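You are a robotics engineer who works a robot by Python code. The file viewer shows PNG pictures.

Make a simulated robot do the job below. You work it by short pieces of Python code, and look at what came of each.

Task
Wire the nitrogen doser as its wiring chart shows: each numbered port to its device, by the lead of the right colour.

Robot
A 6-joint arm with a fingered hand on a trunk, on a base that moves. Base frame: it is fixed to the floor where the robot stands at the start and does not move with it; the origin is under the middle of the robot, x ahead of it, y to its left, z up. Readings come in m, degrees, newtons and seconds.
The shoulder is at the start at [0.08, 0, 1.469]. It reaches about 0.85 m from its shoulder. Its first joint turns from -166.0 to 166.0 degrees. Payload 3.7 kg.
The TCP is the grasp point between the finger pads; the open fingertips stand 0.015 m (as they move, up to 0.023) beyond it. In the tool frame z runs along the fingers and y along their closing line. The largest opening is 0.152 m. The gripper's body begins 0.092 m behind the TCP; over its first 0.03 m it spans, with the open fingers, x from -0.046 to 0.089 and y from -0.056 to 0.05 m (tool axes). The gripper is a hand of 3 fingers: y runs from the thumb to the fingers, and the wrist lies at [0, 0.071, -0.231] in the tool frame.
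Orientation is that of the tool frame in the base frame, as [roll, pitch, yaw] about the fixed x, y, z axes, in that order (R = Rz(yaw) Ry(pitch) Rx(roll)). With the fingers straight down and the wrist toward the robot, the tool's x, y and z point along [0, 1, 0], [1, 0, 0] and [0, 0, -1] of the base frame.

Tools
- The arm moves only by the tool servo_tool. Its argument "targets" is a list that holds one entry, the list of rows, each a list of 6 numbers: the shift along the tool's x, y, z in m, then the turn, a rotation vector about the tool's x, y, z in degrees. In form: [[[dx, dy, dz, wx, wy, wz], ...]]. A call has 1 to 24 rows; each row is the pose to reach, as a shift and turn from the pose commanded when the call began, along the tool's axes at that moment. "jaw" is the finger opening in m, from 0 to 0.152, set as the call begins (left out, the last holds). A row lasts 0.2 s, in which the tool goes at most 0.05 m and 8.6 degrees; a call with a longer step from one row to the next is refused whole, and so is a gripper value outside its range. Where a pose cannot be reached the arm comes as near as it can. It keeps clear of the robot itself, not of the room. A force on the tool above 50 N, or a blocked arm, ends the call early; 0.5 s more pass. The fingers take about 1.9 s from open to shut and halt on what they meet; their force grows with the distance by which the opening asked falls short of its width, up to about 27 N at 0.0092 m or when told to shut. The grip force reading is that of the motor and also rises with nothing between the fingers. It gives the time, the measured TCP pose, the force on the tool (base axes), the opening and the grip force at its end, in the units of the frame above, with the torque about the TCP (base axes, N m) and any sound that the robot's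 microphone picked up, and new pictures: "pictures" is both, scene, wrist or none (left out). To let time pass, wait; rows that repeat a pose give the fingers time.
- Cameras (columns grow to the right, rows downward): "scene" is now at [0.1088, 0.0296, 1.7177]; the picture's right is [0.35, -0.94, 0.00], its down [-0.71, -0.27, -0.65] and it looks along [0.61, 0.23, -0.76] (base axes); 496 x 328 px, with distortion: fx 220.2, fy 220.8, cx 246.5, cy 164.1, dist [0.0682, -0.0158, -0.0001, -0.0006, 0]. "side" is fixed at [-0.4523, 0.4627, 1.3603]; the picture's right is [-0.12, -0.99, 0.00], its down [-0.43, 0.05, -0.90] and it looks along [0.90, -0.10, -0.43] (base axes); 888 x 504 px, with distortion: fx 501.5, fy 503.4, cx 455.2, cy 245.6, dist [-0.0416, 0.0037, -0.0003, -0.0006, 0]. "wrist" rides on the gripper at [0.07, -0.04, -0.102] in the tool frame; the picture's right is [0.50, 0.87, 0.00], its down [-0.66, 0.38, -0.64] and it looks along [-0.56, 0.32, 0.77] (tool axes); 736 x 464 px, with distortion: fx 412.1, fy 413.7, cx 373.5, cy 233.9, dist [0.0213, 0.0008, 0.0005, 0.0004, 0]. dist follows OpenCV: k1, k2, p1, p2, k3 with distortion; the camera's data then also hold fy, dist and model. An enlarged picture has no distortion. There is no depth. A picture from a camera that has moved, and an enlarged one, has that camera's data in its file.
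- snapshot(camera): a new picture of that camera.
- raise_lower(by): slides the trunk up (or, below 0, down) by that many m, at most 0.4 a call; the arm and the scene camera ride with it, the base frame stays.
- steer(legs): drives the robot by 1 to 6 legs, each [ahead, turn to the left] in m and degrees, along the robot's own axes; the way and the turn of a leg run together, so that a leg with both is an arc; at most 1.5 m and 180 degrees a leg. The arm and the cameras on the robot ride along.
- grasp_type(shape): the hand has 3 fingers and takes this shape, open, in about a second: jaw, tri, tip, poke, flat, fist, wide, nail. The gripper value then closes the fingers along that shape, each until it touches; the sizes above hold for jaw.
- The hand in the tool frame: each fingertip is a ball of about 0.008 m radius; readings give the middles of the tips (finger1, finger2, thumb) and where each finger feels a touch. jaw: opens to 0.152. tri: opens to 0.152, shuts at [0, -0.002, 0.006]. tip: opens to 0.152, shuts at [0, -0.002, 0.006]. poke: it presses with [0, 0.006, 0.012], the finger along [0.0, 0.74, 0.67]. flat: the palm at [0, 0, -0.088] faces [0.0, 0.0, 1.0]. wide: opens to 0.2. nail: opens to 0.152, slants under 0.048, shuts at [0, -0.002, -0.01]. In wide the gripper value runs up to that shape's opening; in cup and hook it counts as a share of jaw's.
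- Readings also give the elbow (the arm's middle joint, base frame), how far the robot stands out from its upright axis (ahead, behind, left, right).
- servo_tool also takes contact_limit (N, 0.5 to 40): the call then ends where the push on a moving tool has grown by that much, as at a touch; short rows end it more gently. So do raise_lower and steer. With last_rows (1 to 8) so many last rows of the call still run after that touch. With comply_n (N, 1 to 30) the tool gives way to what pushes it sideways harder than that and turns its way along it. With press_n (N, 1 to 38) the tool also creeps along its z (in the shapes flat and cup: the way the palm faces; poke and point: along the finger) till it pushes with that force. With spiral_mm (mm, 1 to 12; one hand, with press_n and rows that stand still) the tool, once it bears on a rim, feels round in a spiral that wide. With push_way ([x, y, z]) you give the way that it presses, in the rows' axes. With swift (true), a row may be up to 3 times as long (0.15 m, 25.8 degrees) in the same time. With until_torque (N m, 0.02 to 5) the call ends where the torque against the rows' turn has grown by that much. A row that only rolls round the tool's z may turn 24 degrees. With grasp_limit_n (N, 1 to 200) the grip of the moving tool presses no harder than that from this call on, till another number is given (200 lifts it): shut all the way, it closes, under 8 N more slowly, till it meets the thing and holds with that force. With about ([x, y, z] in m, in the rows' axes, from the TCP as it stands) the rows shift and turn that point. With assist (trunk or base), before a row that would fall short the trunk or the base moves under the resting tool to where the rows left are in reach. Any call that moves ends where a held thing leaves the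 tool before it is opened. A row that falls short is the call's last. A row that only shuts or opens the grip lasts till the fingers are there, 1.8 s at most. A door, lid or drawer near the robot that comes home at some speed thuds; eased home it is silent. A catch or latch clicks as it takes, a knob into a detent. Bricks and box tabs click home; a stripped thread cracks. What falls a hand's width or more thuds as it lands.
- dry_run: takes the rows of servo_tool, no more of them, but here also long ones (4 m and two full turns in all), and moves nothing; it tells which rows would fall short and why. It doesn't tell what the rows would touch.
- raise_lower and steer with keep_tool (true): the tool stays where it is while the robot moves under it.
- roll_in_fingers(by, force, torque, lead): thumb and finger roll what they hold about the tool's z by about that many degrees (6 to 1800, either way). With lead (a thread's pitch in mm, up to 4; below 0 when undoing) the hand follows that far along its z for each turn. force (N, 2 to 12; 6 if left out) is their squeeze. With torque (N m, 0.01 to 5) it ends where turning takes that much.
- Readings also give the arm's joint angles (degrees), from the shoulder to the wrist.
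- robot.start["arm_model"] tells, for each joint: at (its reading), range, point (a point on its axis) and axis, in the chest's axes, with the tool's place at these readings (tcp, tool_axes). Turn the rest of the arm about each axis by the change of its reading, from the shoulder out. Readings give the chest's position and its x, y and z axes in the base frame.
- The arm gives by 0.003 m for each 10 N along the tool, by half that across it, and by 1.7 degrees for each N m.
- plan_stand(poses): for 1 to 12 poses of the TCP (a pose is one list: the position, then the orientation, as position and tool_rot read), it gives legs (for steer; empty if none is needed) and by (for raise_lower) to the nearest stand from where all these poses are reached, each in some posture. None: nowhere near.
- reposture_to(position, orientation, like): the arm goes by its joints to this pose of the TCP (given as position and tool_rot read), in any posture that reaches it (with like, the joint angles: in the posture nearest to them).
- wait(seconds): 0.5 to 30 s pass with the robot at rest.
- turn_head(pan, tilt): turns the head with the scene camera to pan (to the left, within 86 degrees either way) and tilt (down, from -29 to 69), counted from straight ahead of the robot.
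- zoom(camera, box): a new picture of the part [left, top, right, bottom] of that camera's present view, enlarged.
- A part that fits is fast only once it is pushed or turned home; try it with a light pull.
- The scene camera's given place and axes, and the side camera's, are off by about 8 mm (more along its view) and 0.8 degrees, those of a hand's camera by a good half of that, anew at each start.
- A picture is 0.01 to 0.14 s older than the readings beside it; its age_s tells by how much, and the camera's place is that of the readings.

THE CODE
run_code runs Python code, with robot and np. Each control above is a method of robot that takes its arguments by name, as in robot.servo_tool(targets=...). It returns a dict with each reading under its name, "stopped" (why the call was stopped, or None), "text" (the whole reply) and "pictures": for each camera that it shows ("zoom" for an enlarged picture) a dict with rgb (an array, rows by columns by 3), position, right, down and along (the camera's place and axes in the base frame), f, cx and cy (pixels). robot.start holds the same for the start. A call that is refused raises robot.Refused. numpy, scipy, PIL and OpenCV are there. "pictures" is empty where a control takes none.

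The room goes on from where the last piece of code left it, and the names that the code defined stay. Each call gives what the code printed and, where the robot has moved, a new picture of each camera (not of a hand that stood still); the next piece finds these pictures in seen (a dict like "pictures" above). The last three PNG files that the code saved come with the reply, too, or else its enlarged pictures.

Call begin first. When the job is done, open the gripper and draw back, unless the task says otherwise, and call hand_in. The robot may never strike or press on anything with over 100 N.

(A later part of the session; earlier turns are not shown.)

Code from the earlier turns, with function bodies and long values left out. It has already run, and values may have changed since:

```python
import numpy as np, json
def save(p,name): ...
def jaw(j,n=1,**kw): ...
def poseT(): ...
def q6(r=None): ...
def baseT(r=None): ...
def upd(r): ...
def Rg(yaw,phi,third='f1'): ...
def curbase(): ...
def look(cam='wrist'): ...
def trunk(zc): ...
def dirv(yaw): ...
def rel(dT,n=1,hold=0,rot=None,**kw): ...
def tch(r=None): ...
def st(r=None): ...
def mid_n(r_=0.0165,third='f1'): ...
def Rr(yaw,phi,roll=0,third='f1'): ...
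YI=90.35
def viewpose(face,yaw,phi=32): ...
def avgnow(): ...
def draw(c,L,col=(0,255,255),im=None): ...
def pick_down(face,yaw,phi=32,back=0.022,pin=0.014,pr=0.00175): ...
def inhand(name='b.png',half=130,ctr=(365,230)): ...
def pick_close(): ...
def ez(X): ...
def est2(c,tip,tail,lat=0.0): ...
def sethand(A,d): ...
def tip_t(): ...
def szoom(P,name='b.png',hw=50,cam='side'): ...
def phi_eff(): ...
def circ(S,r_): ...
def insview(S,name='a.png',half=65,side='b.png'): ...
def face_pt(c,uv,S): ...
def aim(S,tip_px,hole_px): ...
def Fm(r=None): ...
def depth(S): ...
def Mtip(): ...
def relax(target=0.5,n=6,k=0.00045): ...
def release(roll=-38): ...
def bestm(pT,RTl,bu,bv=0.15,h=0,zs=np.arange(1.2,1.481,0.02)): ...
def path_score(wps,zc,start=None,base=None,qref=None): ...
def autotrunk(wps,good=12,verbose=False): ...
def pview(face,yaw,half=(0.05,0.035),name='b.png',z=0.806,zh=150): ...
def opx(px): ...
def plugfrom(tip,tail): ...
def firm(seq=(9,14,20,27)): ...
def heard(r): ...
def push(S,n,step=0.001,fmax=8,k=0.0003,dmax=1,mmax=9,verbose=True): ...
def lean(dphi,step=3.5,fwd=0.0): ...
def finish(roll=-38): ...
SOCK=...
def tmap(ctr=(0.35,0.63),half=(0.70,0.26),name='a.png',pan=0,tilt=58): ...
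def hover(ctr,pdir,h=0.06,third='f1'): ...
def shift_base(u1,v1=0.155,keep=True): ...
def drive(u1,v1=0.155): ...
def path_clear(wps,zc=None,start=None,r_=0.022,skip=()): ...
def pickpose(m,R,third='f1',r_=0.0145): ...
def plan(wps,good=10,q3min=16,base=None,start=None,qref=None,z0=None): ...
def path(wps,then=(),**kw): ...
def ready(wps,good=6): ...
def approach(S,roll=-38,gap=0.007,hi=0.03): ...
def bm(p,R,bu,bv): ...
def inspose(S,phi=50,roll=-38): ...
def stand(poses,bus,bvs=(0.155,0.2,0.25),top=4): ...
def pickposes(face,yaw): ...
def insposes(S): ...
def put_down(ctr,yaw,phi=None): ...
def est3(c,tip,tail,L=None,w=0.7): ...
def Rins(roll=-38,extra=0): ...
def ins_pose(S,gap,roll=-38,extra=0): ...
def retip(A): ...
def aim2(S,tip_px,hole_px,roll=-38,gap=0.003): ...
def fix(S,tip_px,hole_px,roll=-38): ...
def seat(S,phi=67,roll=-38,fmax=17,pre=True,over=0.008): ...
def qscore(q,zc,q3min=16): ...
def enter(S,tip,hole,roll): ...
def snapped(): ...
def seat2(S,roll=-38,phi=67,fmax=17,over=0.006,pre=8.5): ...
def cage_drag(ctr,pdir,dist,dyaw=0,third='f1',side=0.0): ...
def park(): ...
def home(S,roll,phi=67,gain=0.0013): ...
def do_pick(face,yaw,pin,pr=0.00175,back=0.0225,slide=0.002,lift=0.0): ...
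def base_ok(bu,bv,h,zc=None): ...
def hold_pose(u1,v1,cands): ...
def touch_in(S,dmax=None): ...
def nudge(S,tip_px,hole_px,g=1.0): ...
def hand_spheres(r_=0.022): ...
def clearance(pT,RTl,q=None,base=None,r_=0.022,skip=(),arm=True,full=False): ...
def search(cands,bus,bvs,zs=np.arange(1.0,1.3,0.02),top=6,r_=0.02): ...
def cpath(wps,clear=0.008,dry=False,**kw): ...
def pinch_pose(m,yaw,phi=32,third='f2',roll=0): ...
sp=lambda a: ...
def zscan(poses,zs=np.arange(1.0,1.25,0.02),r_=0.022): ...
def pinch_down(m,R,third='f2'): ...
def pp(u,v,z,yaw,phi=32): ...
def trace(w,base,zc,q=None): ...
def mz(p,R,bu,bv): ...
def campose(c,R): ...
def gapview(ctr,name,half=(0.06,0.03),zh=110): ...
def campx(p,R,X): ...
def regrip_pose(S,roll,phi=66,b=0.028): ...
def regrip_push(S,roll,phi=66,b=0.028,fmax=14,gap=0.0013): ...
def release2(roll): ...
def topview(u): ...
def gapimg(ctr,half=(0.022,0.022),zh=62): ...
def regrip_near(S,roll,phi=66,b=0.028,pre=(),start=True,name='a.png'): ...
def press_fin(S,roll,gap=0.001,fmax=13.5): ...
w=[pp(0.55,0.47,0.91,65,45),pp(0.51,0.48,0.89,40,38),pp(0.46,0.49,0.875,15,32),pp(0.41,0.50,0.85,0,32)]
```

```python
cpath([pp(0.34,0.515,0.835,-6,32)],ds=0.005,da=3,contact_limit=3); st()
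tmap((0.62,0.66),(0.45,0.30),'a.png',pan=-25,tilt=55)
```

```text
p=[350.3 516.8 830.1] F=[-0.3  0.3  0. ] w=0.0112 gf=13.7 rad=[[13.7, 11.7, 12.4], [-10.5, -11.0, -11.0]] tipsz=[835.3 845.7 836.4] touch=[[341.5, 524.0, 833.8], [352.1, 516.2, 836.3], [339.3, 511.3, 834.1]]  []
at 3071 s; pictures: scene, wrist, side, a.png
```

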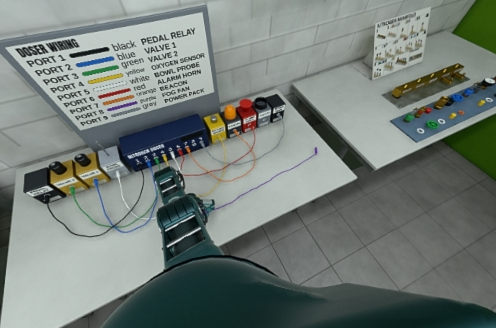

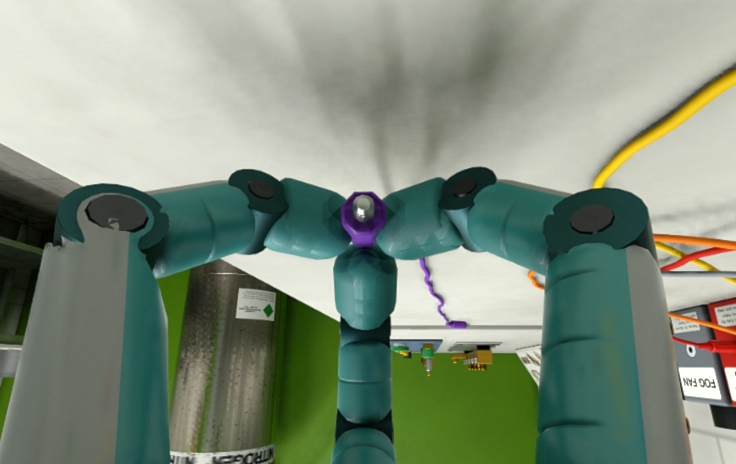

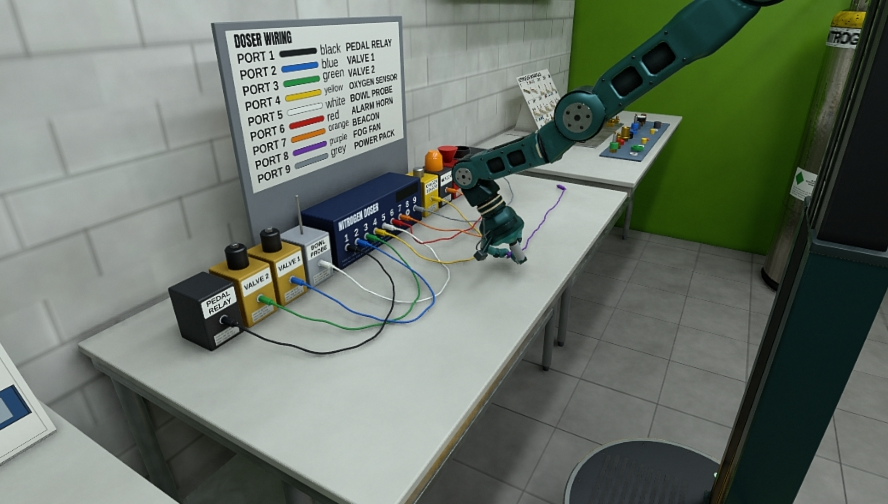

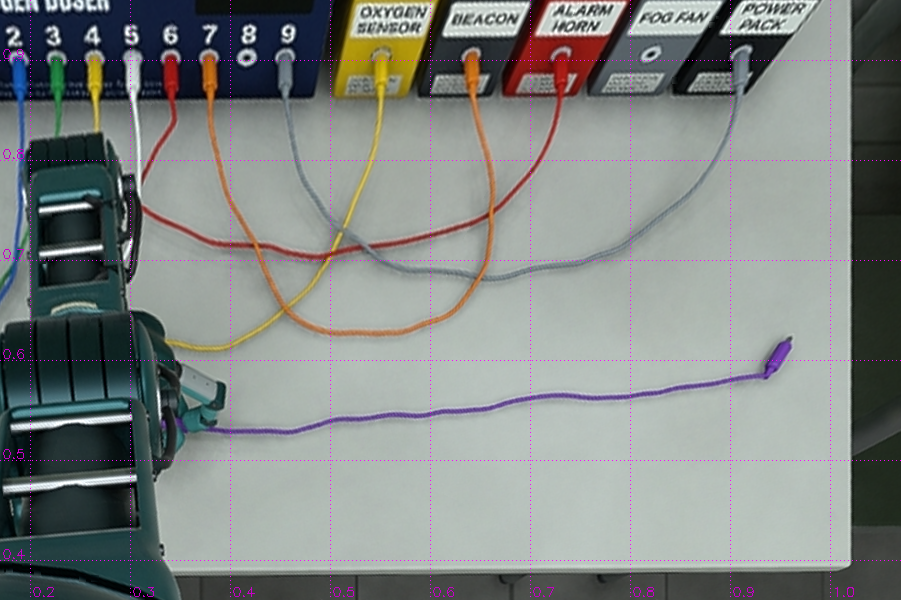

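```python
p1=pp(0.346,0.518,0.830,-8,32); cpath([p1],ds=0.01,da=5)
ready([(p1[0]-[0,0,0.026],p1[1])])
r=rel([0,0,-0.024],n=18,contact_limit=1.5); st()
r=jaw(0.026,n=5); st()
r=rel([0,0,0.035],n=5,hold=1); st(); save(look()['pictures']['wrist'],'b.png')
bu,bv,_=baseT()
w=[pp(0.40,0.51,0.89,12,32),pp(0.46,0.56,0.95,60,48),([0.40,0.64,1.02],Rg(85,62,'f2')),([0.32,0.66,1.06],Rg(90,65,'f1')@sp(-60)),([bu-0.06,bv+0.60,1.06],Rr(95,55,-15))]
_=cpath(w,dry=True)
```

```text
p=[357.8 515.6 805.1] F=[ 0.3 -0.6  2.5] w=0.0111 gf=15.8 rad=[[13.7, 10.3, 12.4], [-10.5, -10.2, -11.0]] tipsz=[810.5 819.2 811.4] touch=[[348.4, 522.1, 808.4], [359.0, 516.2, 812.3], [346.9, 510.3, 808.5]] stopped in row 17: the force on the tool changed by as much as was asked; the commanded pose now lies on the row's line, as far along as the tool got []
p=[356.6 516.9 807.1] F=[ 0.4 -0.4  3.5] w=0.0271 gf=0.1 rad=[[22.7, 21.3, 21.9], [-10.0, -10.9, -10.0]] tipsz=[809.8 827.6 810.1] touch=[[343.0, 539.4, 800.7], None, [325.3, 483.4, 799.8]]  []
p=[355.4 516.  837.2] F=[ 0.4  0.  -0.3] w=0.0267 gf=0.0 rad=[[22.3, 21.3, 20.5], [-10.4, -10.9, -10.5]] tipsz=[839.8 857.7 840.4] touch=None  ['out of reach, approached as far as the arm can: row 5 (row 5: joint 5 at its end (1 is at the shoulder); short by 0.004 m and 0.0 degrees)']
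worst 1.5 last 24.1 [np.float64(1.42), [0.369, 0.515, 0.849], np.float64(1.44), [0.383, 0.514, 0.861], np.float64(1.46), [0.411, 0.512, 0.885], [0.466, 0.571, 0.949], [0.4, 0.64, 1.02], [0.32, 0.66, 1.06], [0.244, 0.632, 1.06]]
at 3081 s; pictures: scene, wrist, side, b.png
```

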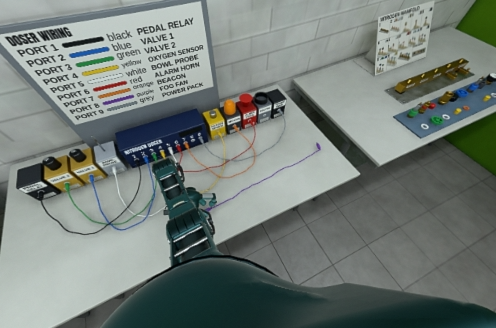

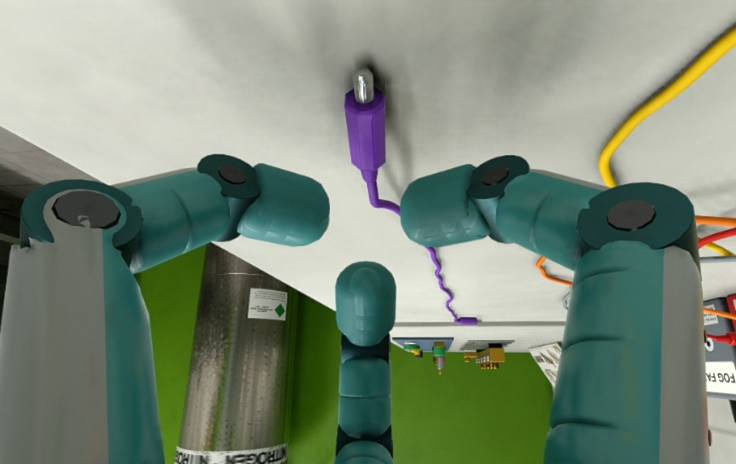

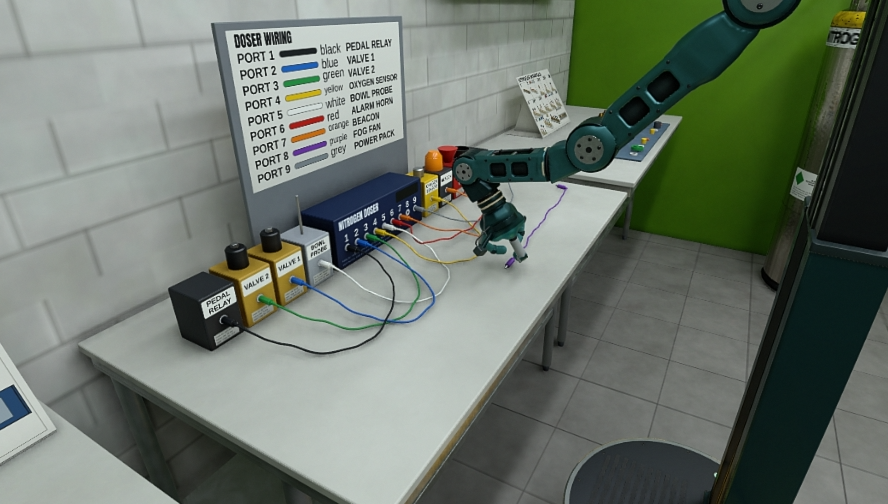

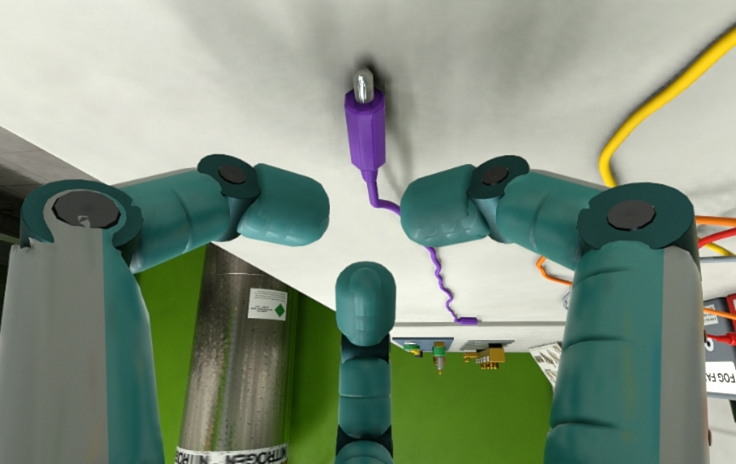

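```python
print(q6(),curbase()[0]); r=upd(robot.raise_lower(by=float(1.46-curbase()[0][2]))); st()
p,R=poseT()
for w0 in ([pp(0.42,0.53,0.90,15,36)],[pp(0.44,0.53,0.90,20,40)],[pp(0.45,0.52,0.89,20,36)]):
    w=w0+[pp(0.47,0.57,0.95,60,48),([0.40,0.64,1.02],Rg(85,62,'f2')),([0.32,0.66,1.06],Rg(90,65,'f1')@sp(-60)),([bu-0.06,bv+0.60,1.06],Rr(95,55,-15))]
    s=plan(w,clear=0.008)[0]; print(s)
    if s>=1.8: cpath(w); break
st(); print(q6())
face=np.array([0.955,0.613,0.806]); yaw=60; S=SOCK['fog']
stand(pickposes(face,yaw)+insposes(S),np.arange(0.60,1.01,0.05),(0.05,0.1,0.155,0.2))
```

```text
[  -4.8   34.7   45.8   -1.1 -115.4   51.5] [0.3058 0.035  1.3912]
p=[356.6 517.3 905.6] F=[-0.1  0.1  0. ] w=0.0267 gf=0.1 rad=[[22.3, 21.3, 20.5], [-10.4, -10.9, -10.5]] tipsz=[908.3 926.1 908.8] touch=None  []
-0.18377392410062043
-0.23609759718098644
-0.3804287321635229
p=[356.6 517.3 905.6] F=[-0.1  0.1  0. ] w=0.0267 gf=0.1 rad=[[22.3, 21.3, 20.5], [-10.4, -10.9, -10.5]] tipsz=[908.3 926.1 908.8] touch=None  []
[  -4.8   34.6   46.2   -1.1 -115.6   51.4]
(41, 0.8, 0.1, [45, 41, 41, 44])
(38, 0.75, 0.1, [43, 38, 41, 44])
(38, 0.85, 0.1, [49, 44, 38, 42])
(37, 0.7, 0.1, [38, 37, 41, 42])
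at 3082 s; pictures: scene, wrist, side
```

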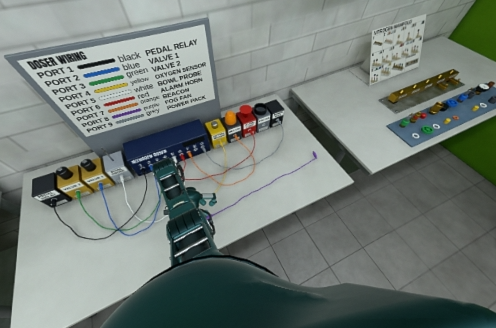

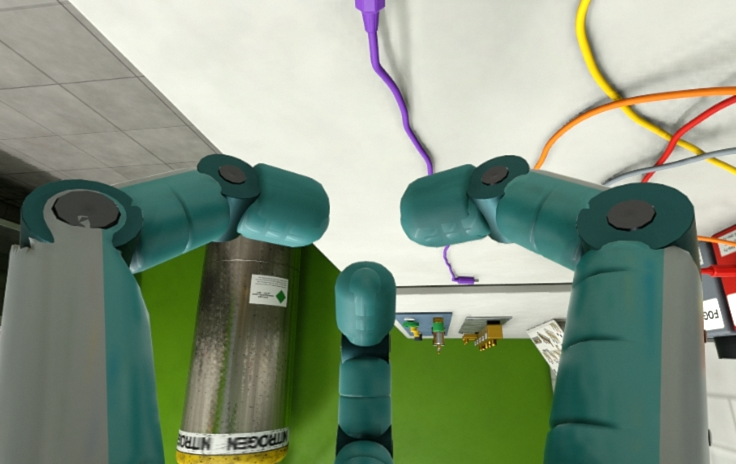

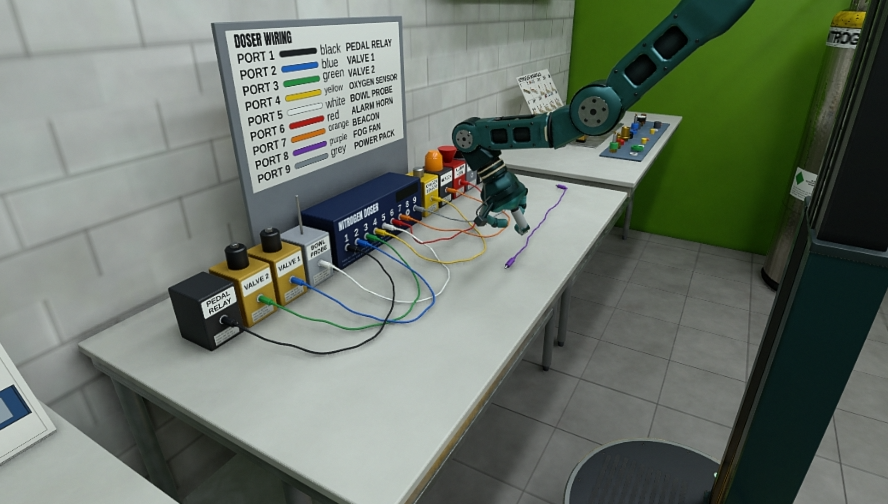

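```python
r=rel([0.02,0.008,-0.018],n=3,hold=1); print(q6())
for w0 in ([pp(0.44,0.54,0.89,18,36)],[pp(0.45,0.55,0.90,22,40)],[pp(0.47,0.53,0.89,20,36)]):
    w=w0+[pp(0.47,0.58,0.95,60,48),([0.40,0.64,1.02],Rg(85,62,'f2')),([0.32,0.66,1.06],Rg(90,65,'f1')@sp(-60)),([bu-0.06,bv+0.60,1.06],Rr(95,55,-15))]
    s=plan(w,clear=0.008)[0]; print(s)
    if s>=1.8: cpath(w); break
else: raise RuntimeError('none')
drive(0.80,0.10)
vp=viewpose(face,yaw); path([(vp[0]+[0,0,0.06],vp[1]),vp]); jaw(0.028,grasp_limit_n=5); cz=pview(face,yaw)
```

```text
[  -2.3   39.8   31.8   -2.5 -106.4   49.2]
7.393627420783176
t=3102.8 T=[0.7461 0.7055 1.061 ] F=[ 0.2 -0.1  0.3] w=0.0267 gf=0.0 J=[-5.6, 12.1, 0.0, 107.9, 21.1, -91.6, 45.0] [ 0.808  0.111 -0.6  ]
at 3107 s; pictures: scene, wrist, side, b.png
```

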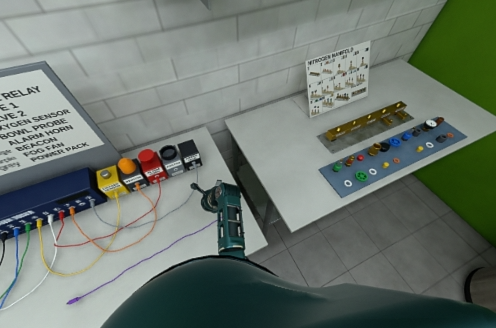

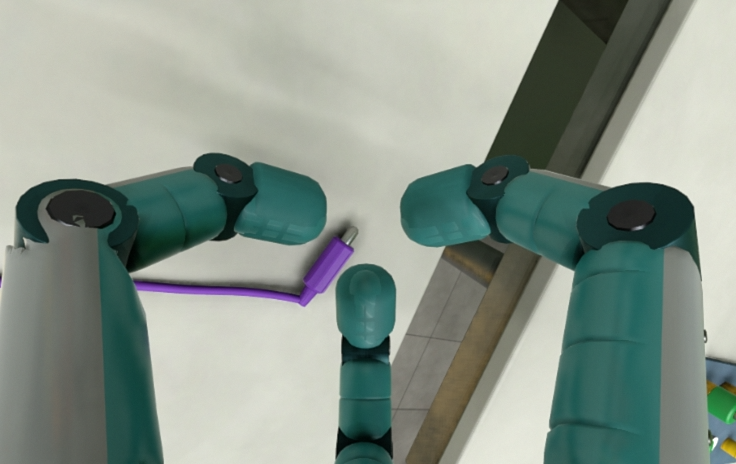

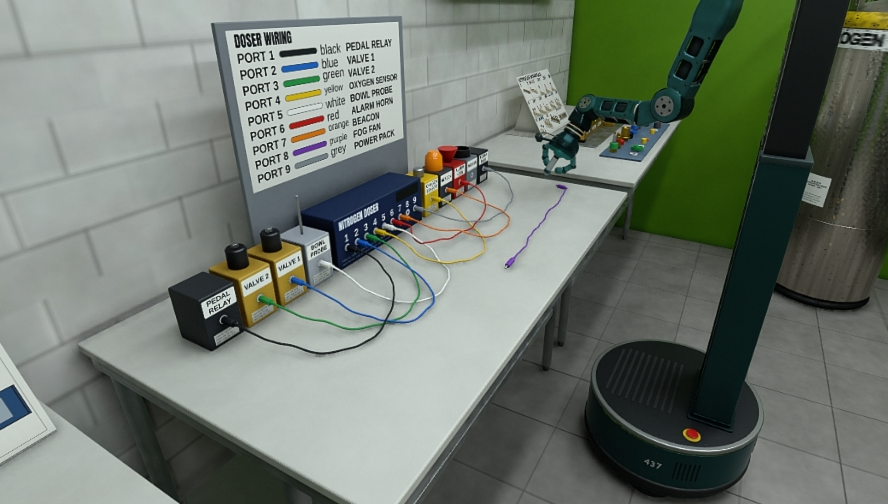

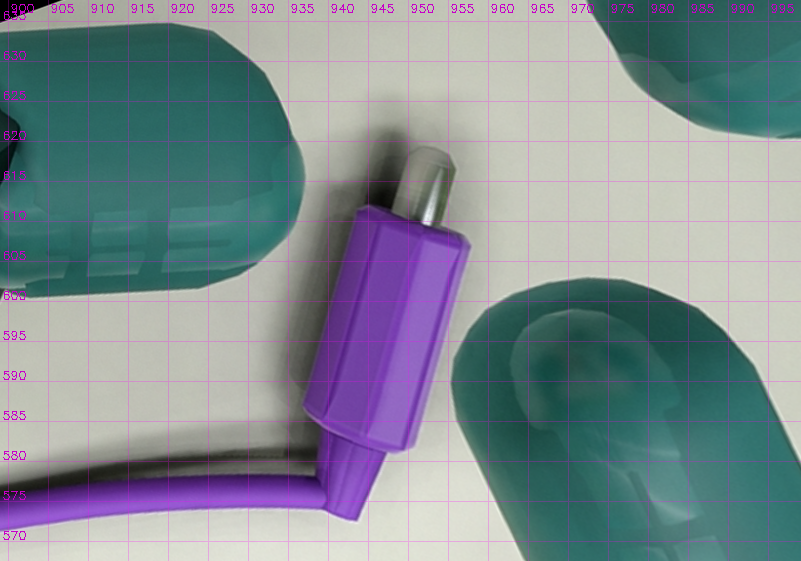

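```python
face,yaw,pin=plugfrom((434,149),(341,515))
do_pick(face,yaw-2,0.009,pr=0.00275,back=0.0225,slide=0.0013)
```

```text
face [0.951  0.6101 0.    ] yaw 75.74296464034992 pin 0.00920384650640238
p=[946.5 599.  806.6] F=[0.2 0.1 3.2] w=0.0271 gf=0.1 rad=[[22.3, 21.8, 21.9], [-10.4, -10.2, -10.0]] tipsz=[827.2 809.6 809. ] touch=[None, [975.7, 562.5, 799.3], [902.8, 583.5, 798.8]]  []
planned face [0.9506 0.6088] centred face [0.9496 0.6091] tips z [0.8272 0.8096 0.809 ]
p=[947.4 599.6 804.5] F=[ 0.3 -1.   5.6] w=0.0122 gf=4.5 rad=[[12.3, 15.4, 13.7], [-11.5, -10.3, -9.4]] tipsz=[820.8 809.5 808.9] touch=[[948.5, 602.0, 811.2], [949.9, 588.7, 804.6], [939.7, 590.9, 805.3]]  []
p=[947.7 598.4 820.4] F=[ 0.1  0.5 -0.6] w=0.0124 gf=3.2 rad=[[12.6, 14.2, 13.7], [-10.7, -9.3, -9.4]] tipsz=[836.1 824.1 824.8] touch=[None, [950.2, 585.9, 822.4], [938.1, 589.6, 821.9]]  []
p=[947.1 598.  820.5] F=[-0.1 -0.1 -0.3] w=0.01 gf=18.8 rad=[[6.9, 13.9, 12.3], [-14.4, -11.0, -11.0]] tipsz=[836.3 826.3 826.3] touch=[[946.3, 594.7, 828.0], [950.8, 587.5, 822.9], [938.8, 591.0, 822.4]]  []
at 3121 s; pictures: scene, wrist, side, a.png, b.png
```

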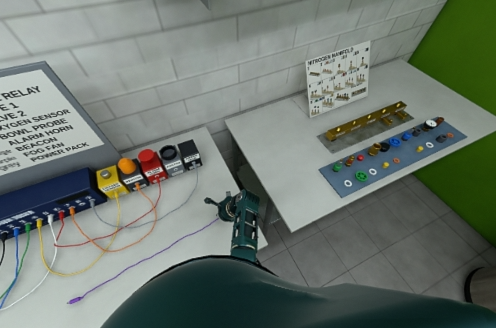

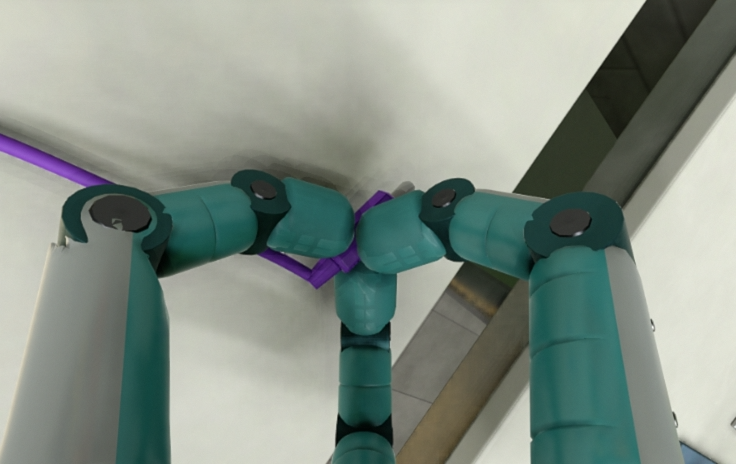

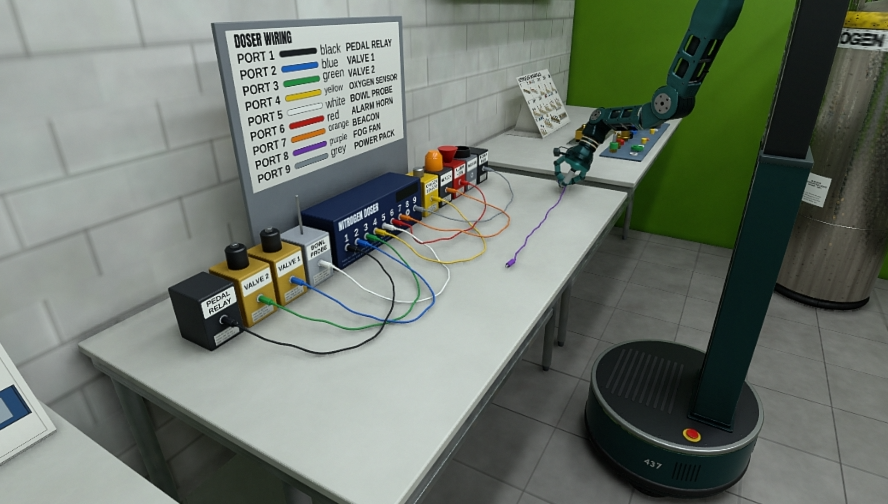

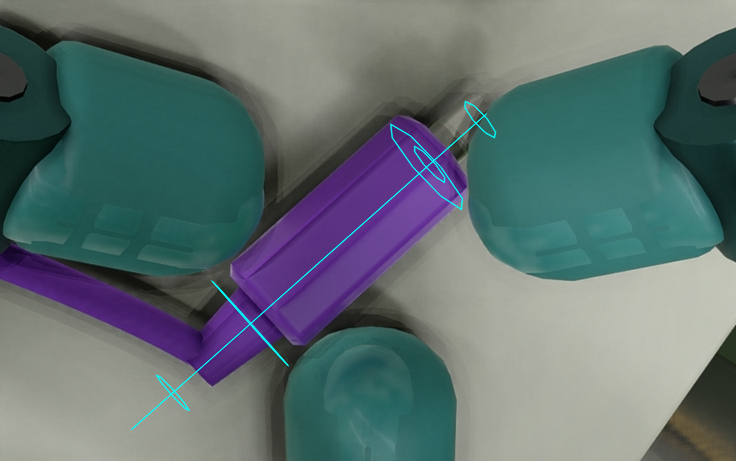

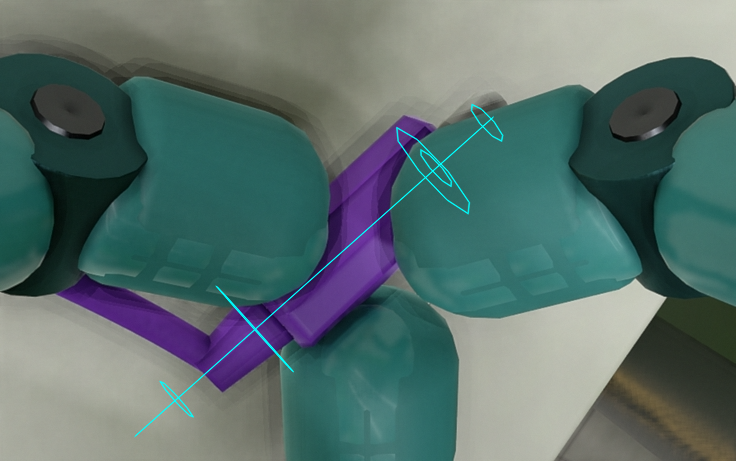

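```python
c=inhand('c.png'); A,d=est3(c,(492,90),(218,373))
p,R=poseT(); path([(p+[-0.07,0.0,0.012],Rg(72,32)),(p+[-0.06,0.045,0.008],Rg(72,32))],ds=0.01,da=4); st()
put_down([0.885,0.648],72)
face=np.array([0.889,0.661,0.806]); yaw=72
vp=viewpose(face,yaw); path([vp]); jaw(0.028,grasp_limit_n=5); cz=pview(face,yaw)
```

```text
len0 46.6 skew 0.6 tip [17.7  0.7 16.2] tail [-17.9   0.3 -14.2] phi 40.4
p=[888.9 643.2 826.9] F=[ 0.1 -0.2  0.6] w=0.0096 gf=18.9 rad=[[7.0, 13.9, 12.3], [-13.3, -11.0, -11.0]] tipsz=[841.9 832.8 832.8] touch=[[888.3, 640.4, 834.0], [891.8, 632.3, 829.0], [880.6, 635.5, 829.5]]  []
p=[885.2 648.4 805.7] F=[ 0.8 -0.2 -0.1] w=0.0096 gf=19.2 rad=[[7.0, 13.9, 12.3], [-13.3, -11.0, -11.0]] tipsz=[820.7 811.4 811.5] touch=[[884.4, 646.4, 814.1], [888.5, 638.2, 807.3], [876.6, 641.4, 808.1]] stopped in row 15: the force on the tool changed by as much as was asked; the commanded pose now lies on the row's line, as far along as the tool got []
p=[884.2 648.9 807.3] F=[-0.  -0.1  1.1] w=0.026 gf=0.0 rad=[[20.2, 23.2, 19.1], [-10.3, -9.9, -10.5]] tipsz=[826.7 809.6 811.2] touch=[None, [912.3, 611.1, 800.0], None]  []
at 3136 s; pictures: scene, wrist, side, c.png, b.png
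```

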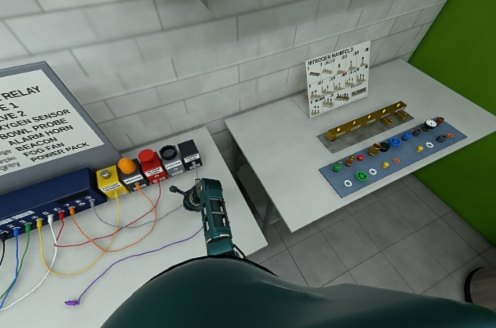

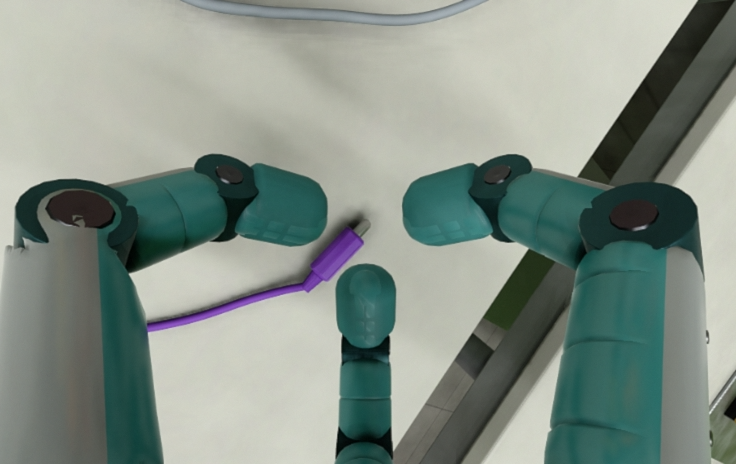

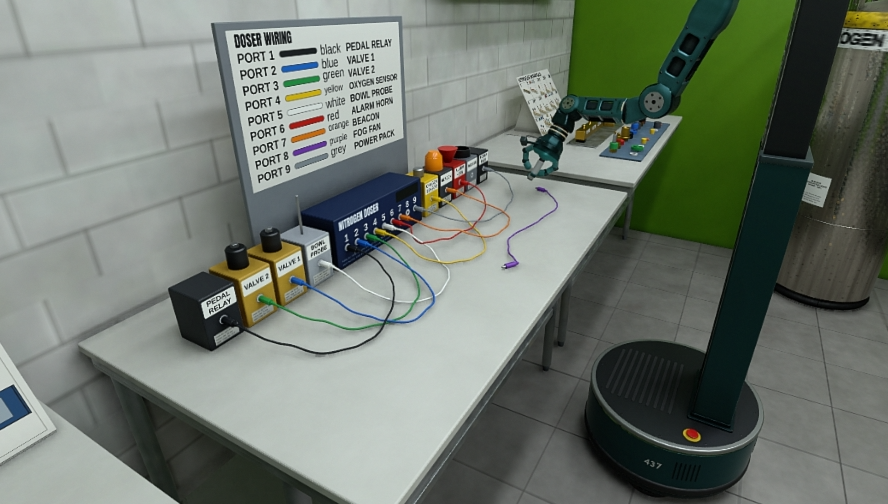

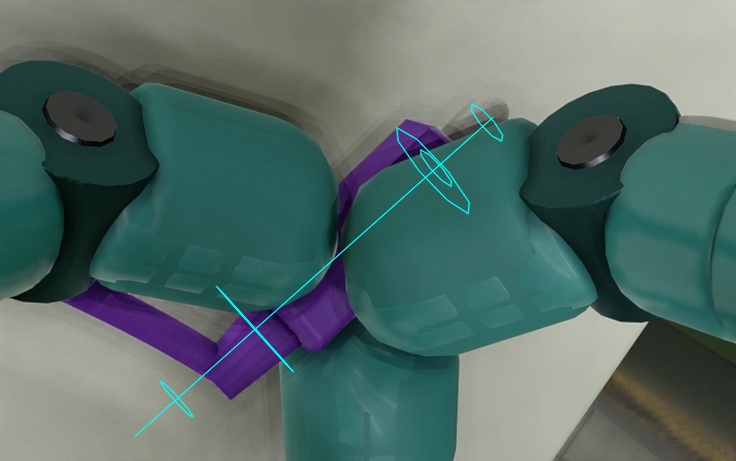

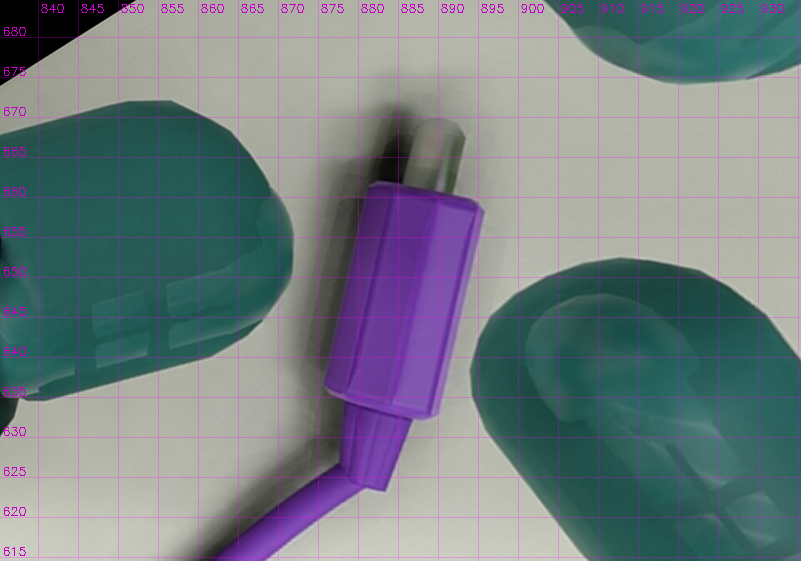

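```python
face,yaw,pin=plugfrom((444,120),(363,487))
def pick1(face,yaw,back=0.0218,slide=0.0007):
    bu,bv,_=baseT(); away=np.array([face[0]-bu,face[1]-bv-0.08,0]); away/=np.linalg.norm(away)
    f=np.array([face[0],face[1],0])-slide*away
    R=Rg(yaw,32); m=np.array([f[0],f[1],0.824])-back*dirv(yaw); tcp=m-R@mid_n(0.0145)
    path([(tcp+[0,0,0.022],R)]); ready([(tcp+[0,0,0.015],R),(tcp-[0,0,0.02],R)]); look()
    pick_down(f,yaw,pin=0.009,pr=0.00275,back=back)
    p,Rn=avgnow(); mm=p+Rn@mid_n(0.0145); print('effective back',round((np.array([face[0],face[1],0])-mm)@dirv(yaw)*1000,1),'side',round((np.array([face[0],face[1],0])-mm)@dirv(yaw+90)*1000,1))
pick1(face,yaw)
```

```text
face [0.8889 0.6608 0.    ] yaw 77.55387012597835 pin 0.008979051182415348
p=[885.9 650.7 807. ] F=[-0.3  0.2  3.4] w=0.0285 gf=0.1 rad=[[22.4, 21.4, 21.5], [-10.9, -9.8, -10.1]] tipsz=[828.1 809.5 809.8] touch=[None, [918.1, 615.0, 800.2], [842.2, 633.4, 798.9]]  []
planned face [0.8887 0.6601] centred face [0.8895 0.6601] tips z [0.8281 0.8095 0.8098]
effective back 22.4 side 0.7
at 3141 s; pictures: scene, wrist, side, a.png
```

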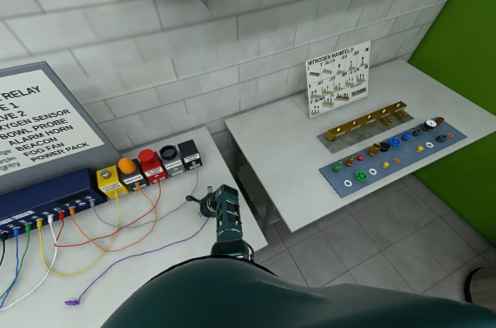

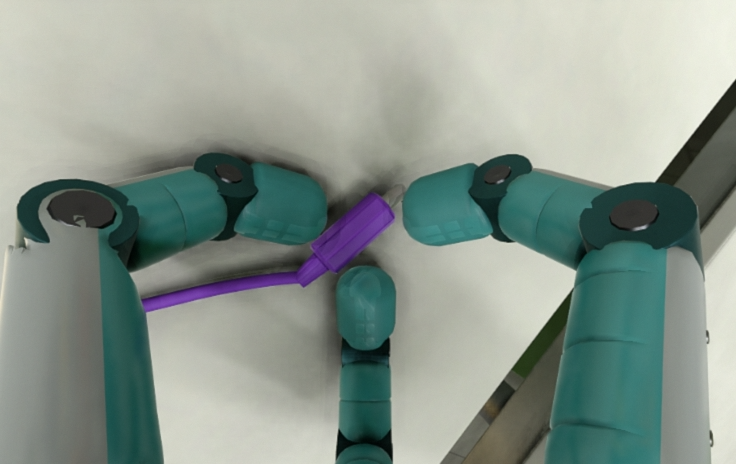

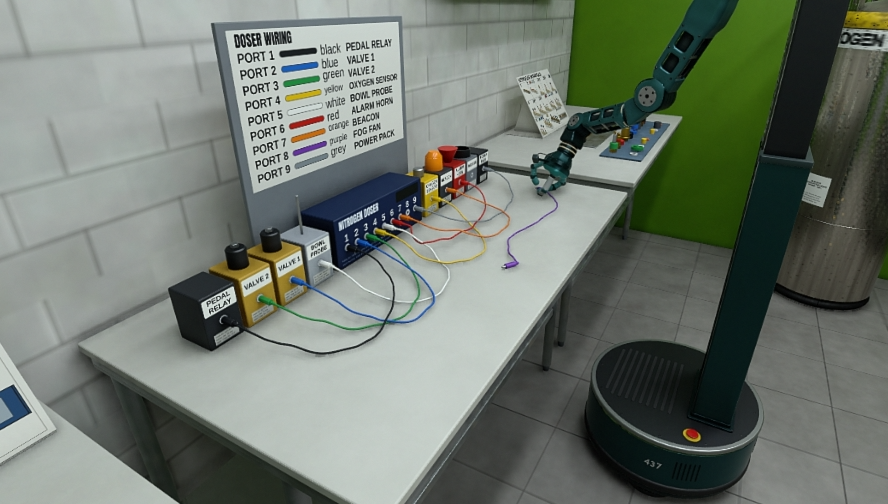

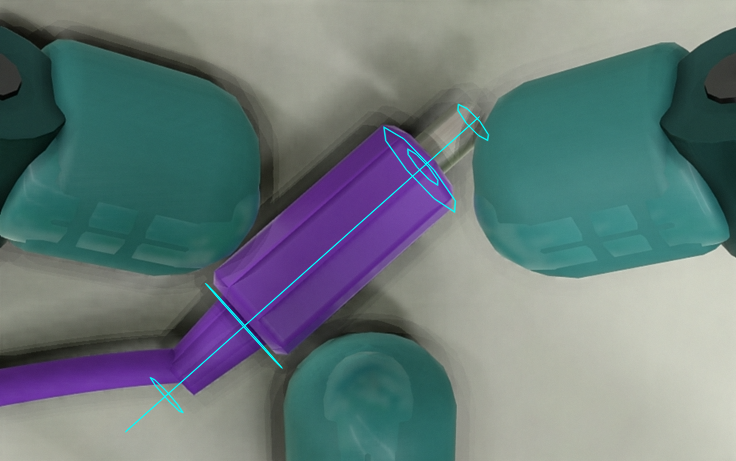

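```python
pick_close(); firm(); S=SOCK['fog']; RL=-26
p,R=poseT(); path([(p+[-0.01,0,0.05],R),([0.795,0.765,0.89],Rr(YI,50,-25))],ds=0.02,da=5); st(); c=inhand('c.png')
```

```text
p=[888.4 650.  806.4] F=[ 1.1 -1.   5.5] w=0.0125 gf=4.6 rad=[[11.8, 15.2, 14.1], [-12.5, -11.3, -9.7]] tipsz=[823.3 812.1 810.4] touch=[[887.7, 650.5, 813.6], [915.0, 618.8, 800.2], [880.6, 640.7, 807.0]]  []
p=[887.7 652.3 819.4] F=[-0.1 -0.1 -0.1] w=0.013 gf=3.4 rad=[[11.7, 15.2, 14.1], [-10.4, -11.3, -9.7]] tipsz=[834.4 825.1 823.4] touch=[[888.5, 656.0, 824.9], [890.5, 640.2, 820.9], [880.0, 644.6, 820.2]]  []
p=[886.7 650.3 819.7] F=[ 0.2 -0.3 -0.1] w=0.0105 gf=19.4 rad=[[9.8, 14.8, 13.6], [-11.3, -10.8, -9.4]] tipsz=[834.5 825.  823.9] touch=[[887.7, 651.3, 824.8], [890.7, 640.4, 821.2], [879.9, 642.7, 821.3]]  []
p=[797.5 762.5 889.5] F=[ 0.1 -0.2 -0.3] w=0.0102 gf=19.1 rad=[[9.8, 13.0, 13.6], [-11.3, -11.1, -11.1]] tipsz=[903.3 896.6 886.4] touch=[[795.5, 761.3, 894.3], [803.6, 753.6, 890.6], [792.7, 754.0, 886.1]]  []
at 3154 s; pictures: scene, wrist, side, b.png, c.png
```

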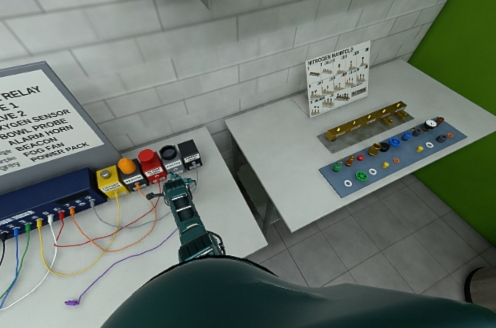

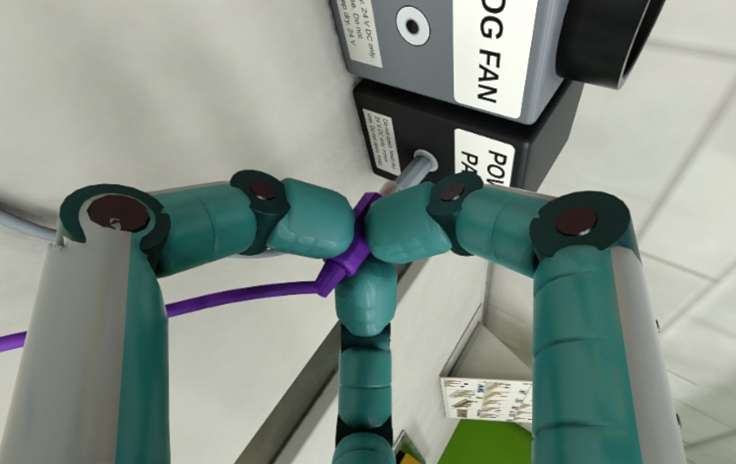

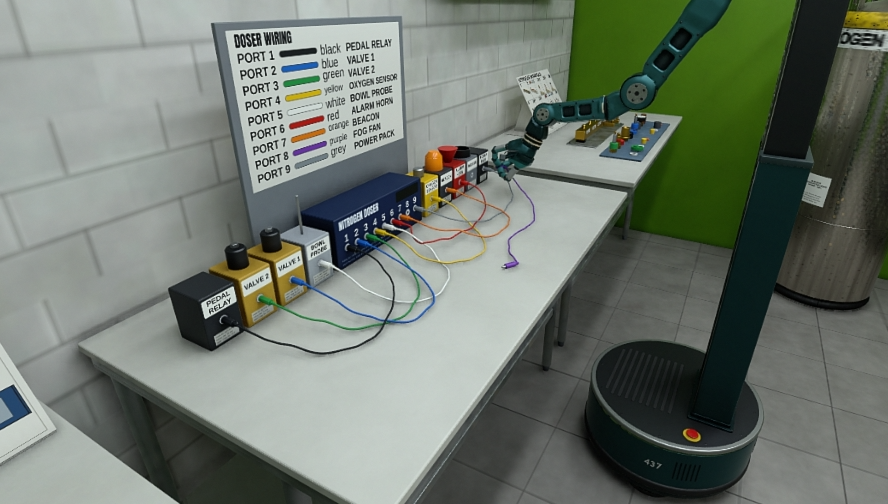

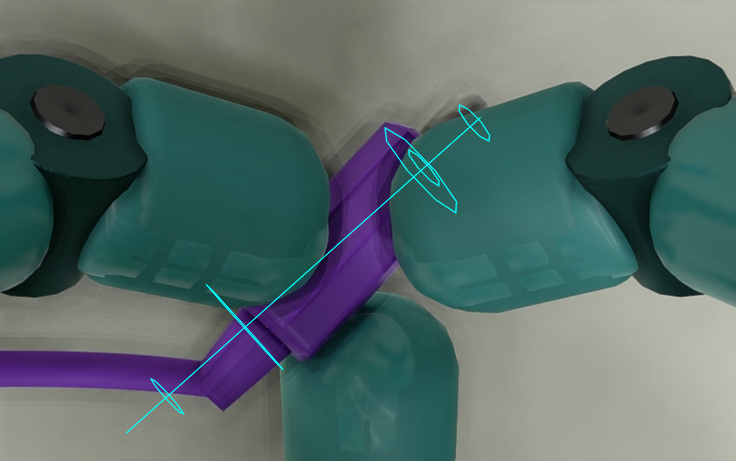

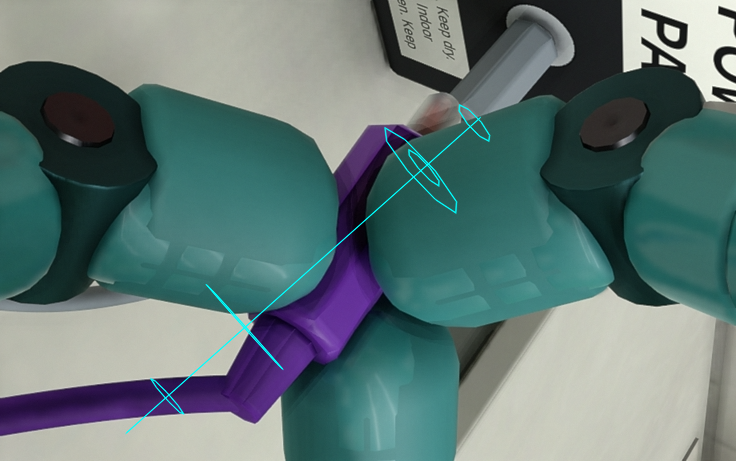

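```python
A,d=est3(c,(452,98),(240,411)); approach(S,roll=RL); print(q6())
```

```text
len0 47.2 skew 0.0 tip [12.7 -0.1 17.2] tail [-13.6  -0.1 -21.9] phi 56.1
p=[786.3 828.5 847.3] F=[-0.6  0.7  0.1] w=0.01 gf=18.9 rad=[[9.4, 13.0, 13.6], [-10.8, -11.1, -11.1]] tipsz=[859.7 853.3 842.8] touch=[[783.9, 827.1, 852.5], [792.7, 820.1, 847.8], [782.7, 820.1, 843.0]]  []
tip-socket mm [-1.3 -8.1 -1.6]
[ -5.1  31.   57.5  11.  -60.4  36.9]
at 3162 s; pictures: scene, wrist, side, a.png
```

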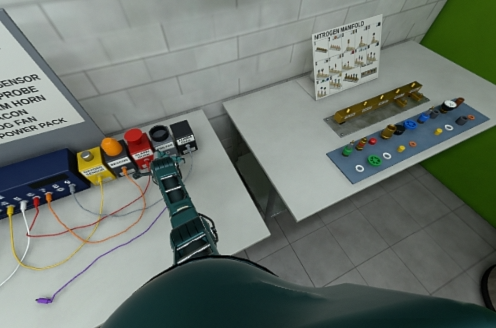

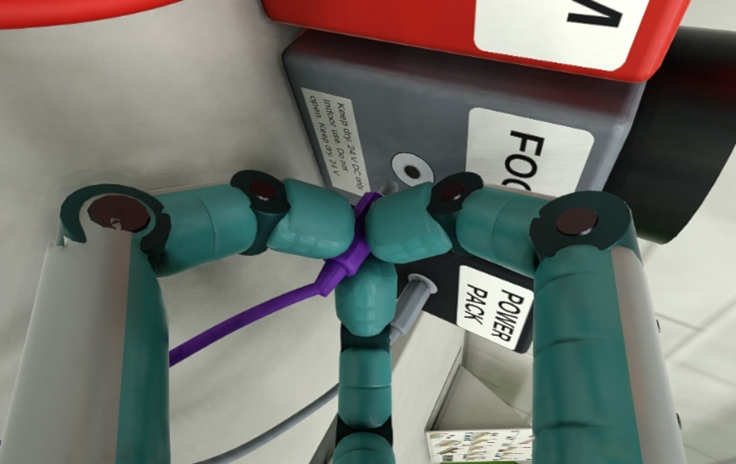

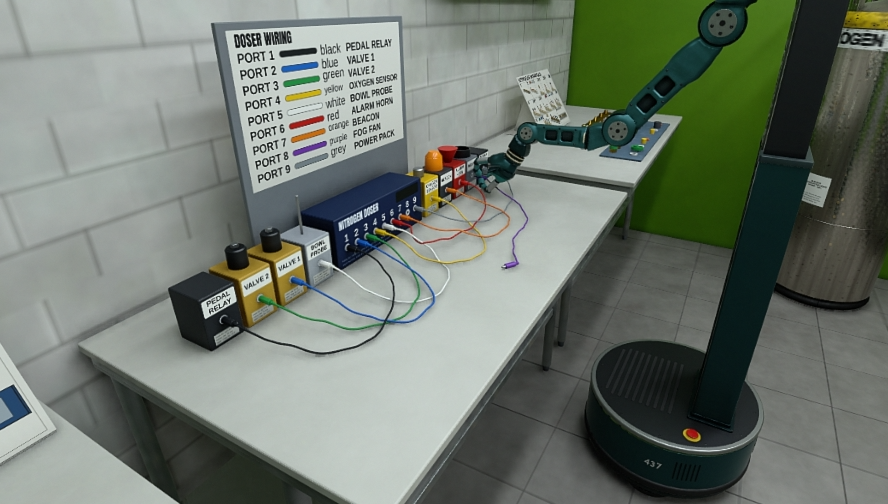

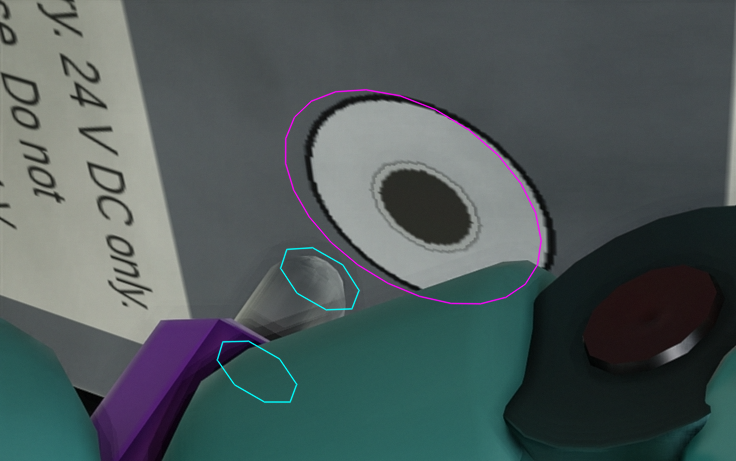

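```python
enter(S,(320,273),(426,206),RL)
```

```text
hole [787.1 857.  850.8] tip->hole [1.2 8.6 2.9] phi 56.5
F [ 0.1 -0.4 -0.4] depth 2.4
tip-socket mm [2.  1.3 1.3]
d2.8 F[ 0.5 -1.1 -0. ] M0.03  | d3.1 F[-0.5 -1.8 -0.7] M0.02  | d2.8 F[-0.1 -3.7 -0.4] M0.02  | d3.3 F[-0.4 -4.7 -0.7] M0.02 
push -> force
p=[787.8 839.4 850.6] F=[-0.4 -4.7 -0.7] w=0.01 gf=27.1 rad=[[9.9, 13.0, 13.6], [-11.0, -11.1, -11.1]] tipsz=[863.8 856.6 846. ] touch=[[786.3, 838.4, 854.8], [795.2, 830.8, 851.4], [783.7, 831.2, 846.0]]  []
tip-socket mm [0.7 2.8 1.2]
at 3173 s; pictures: scene, wrist, side, b.png, a.png
```

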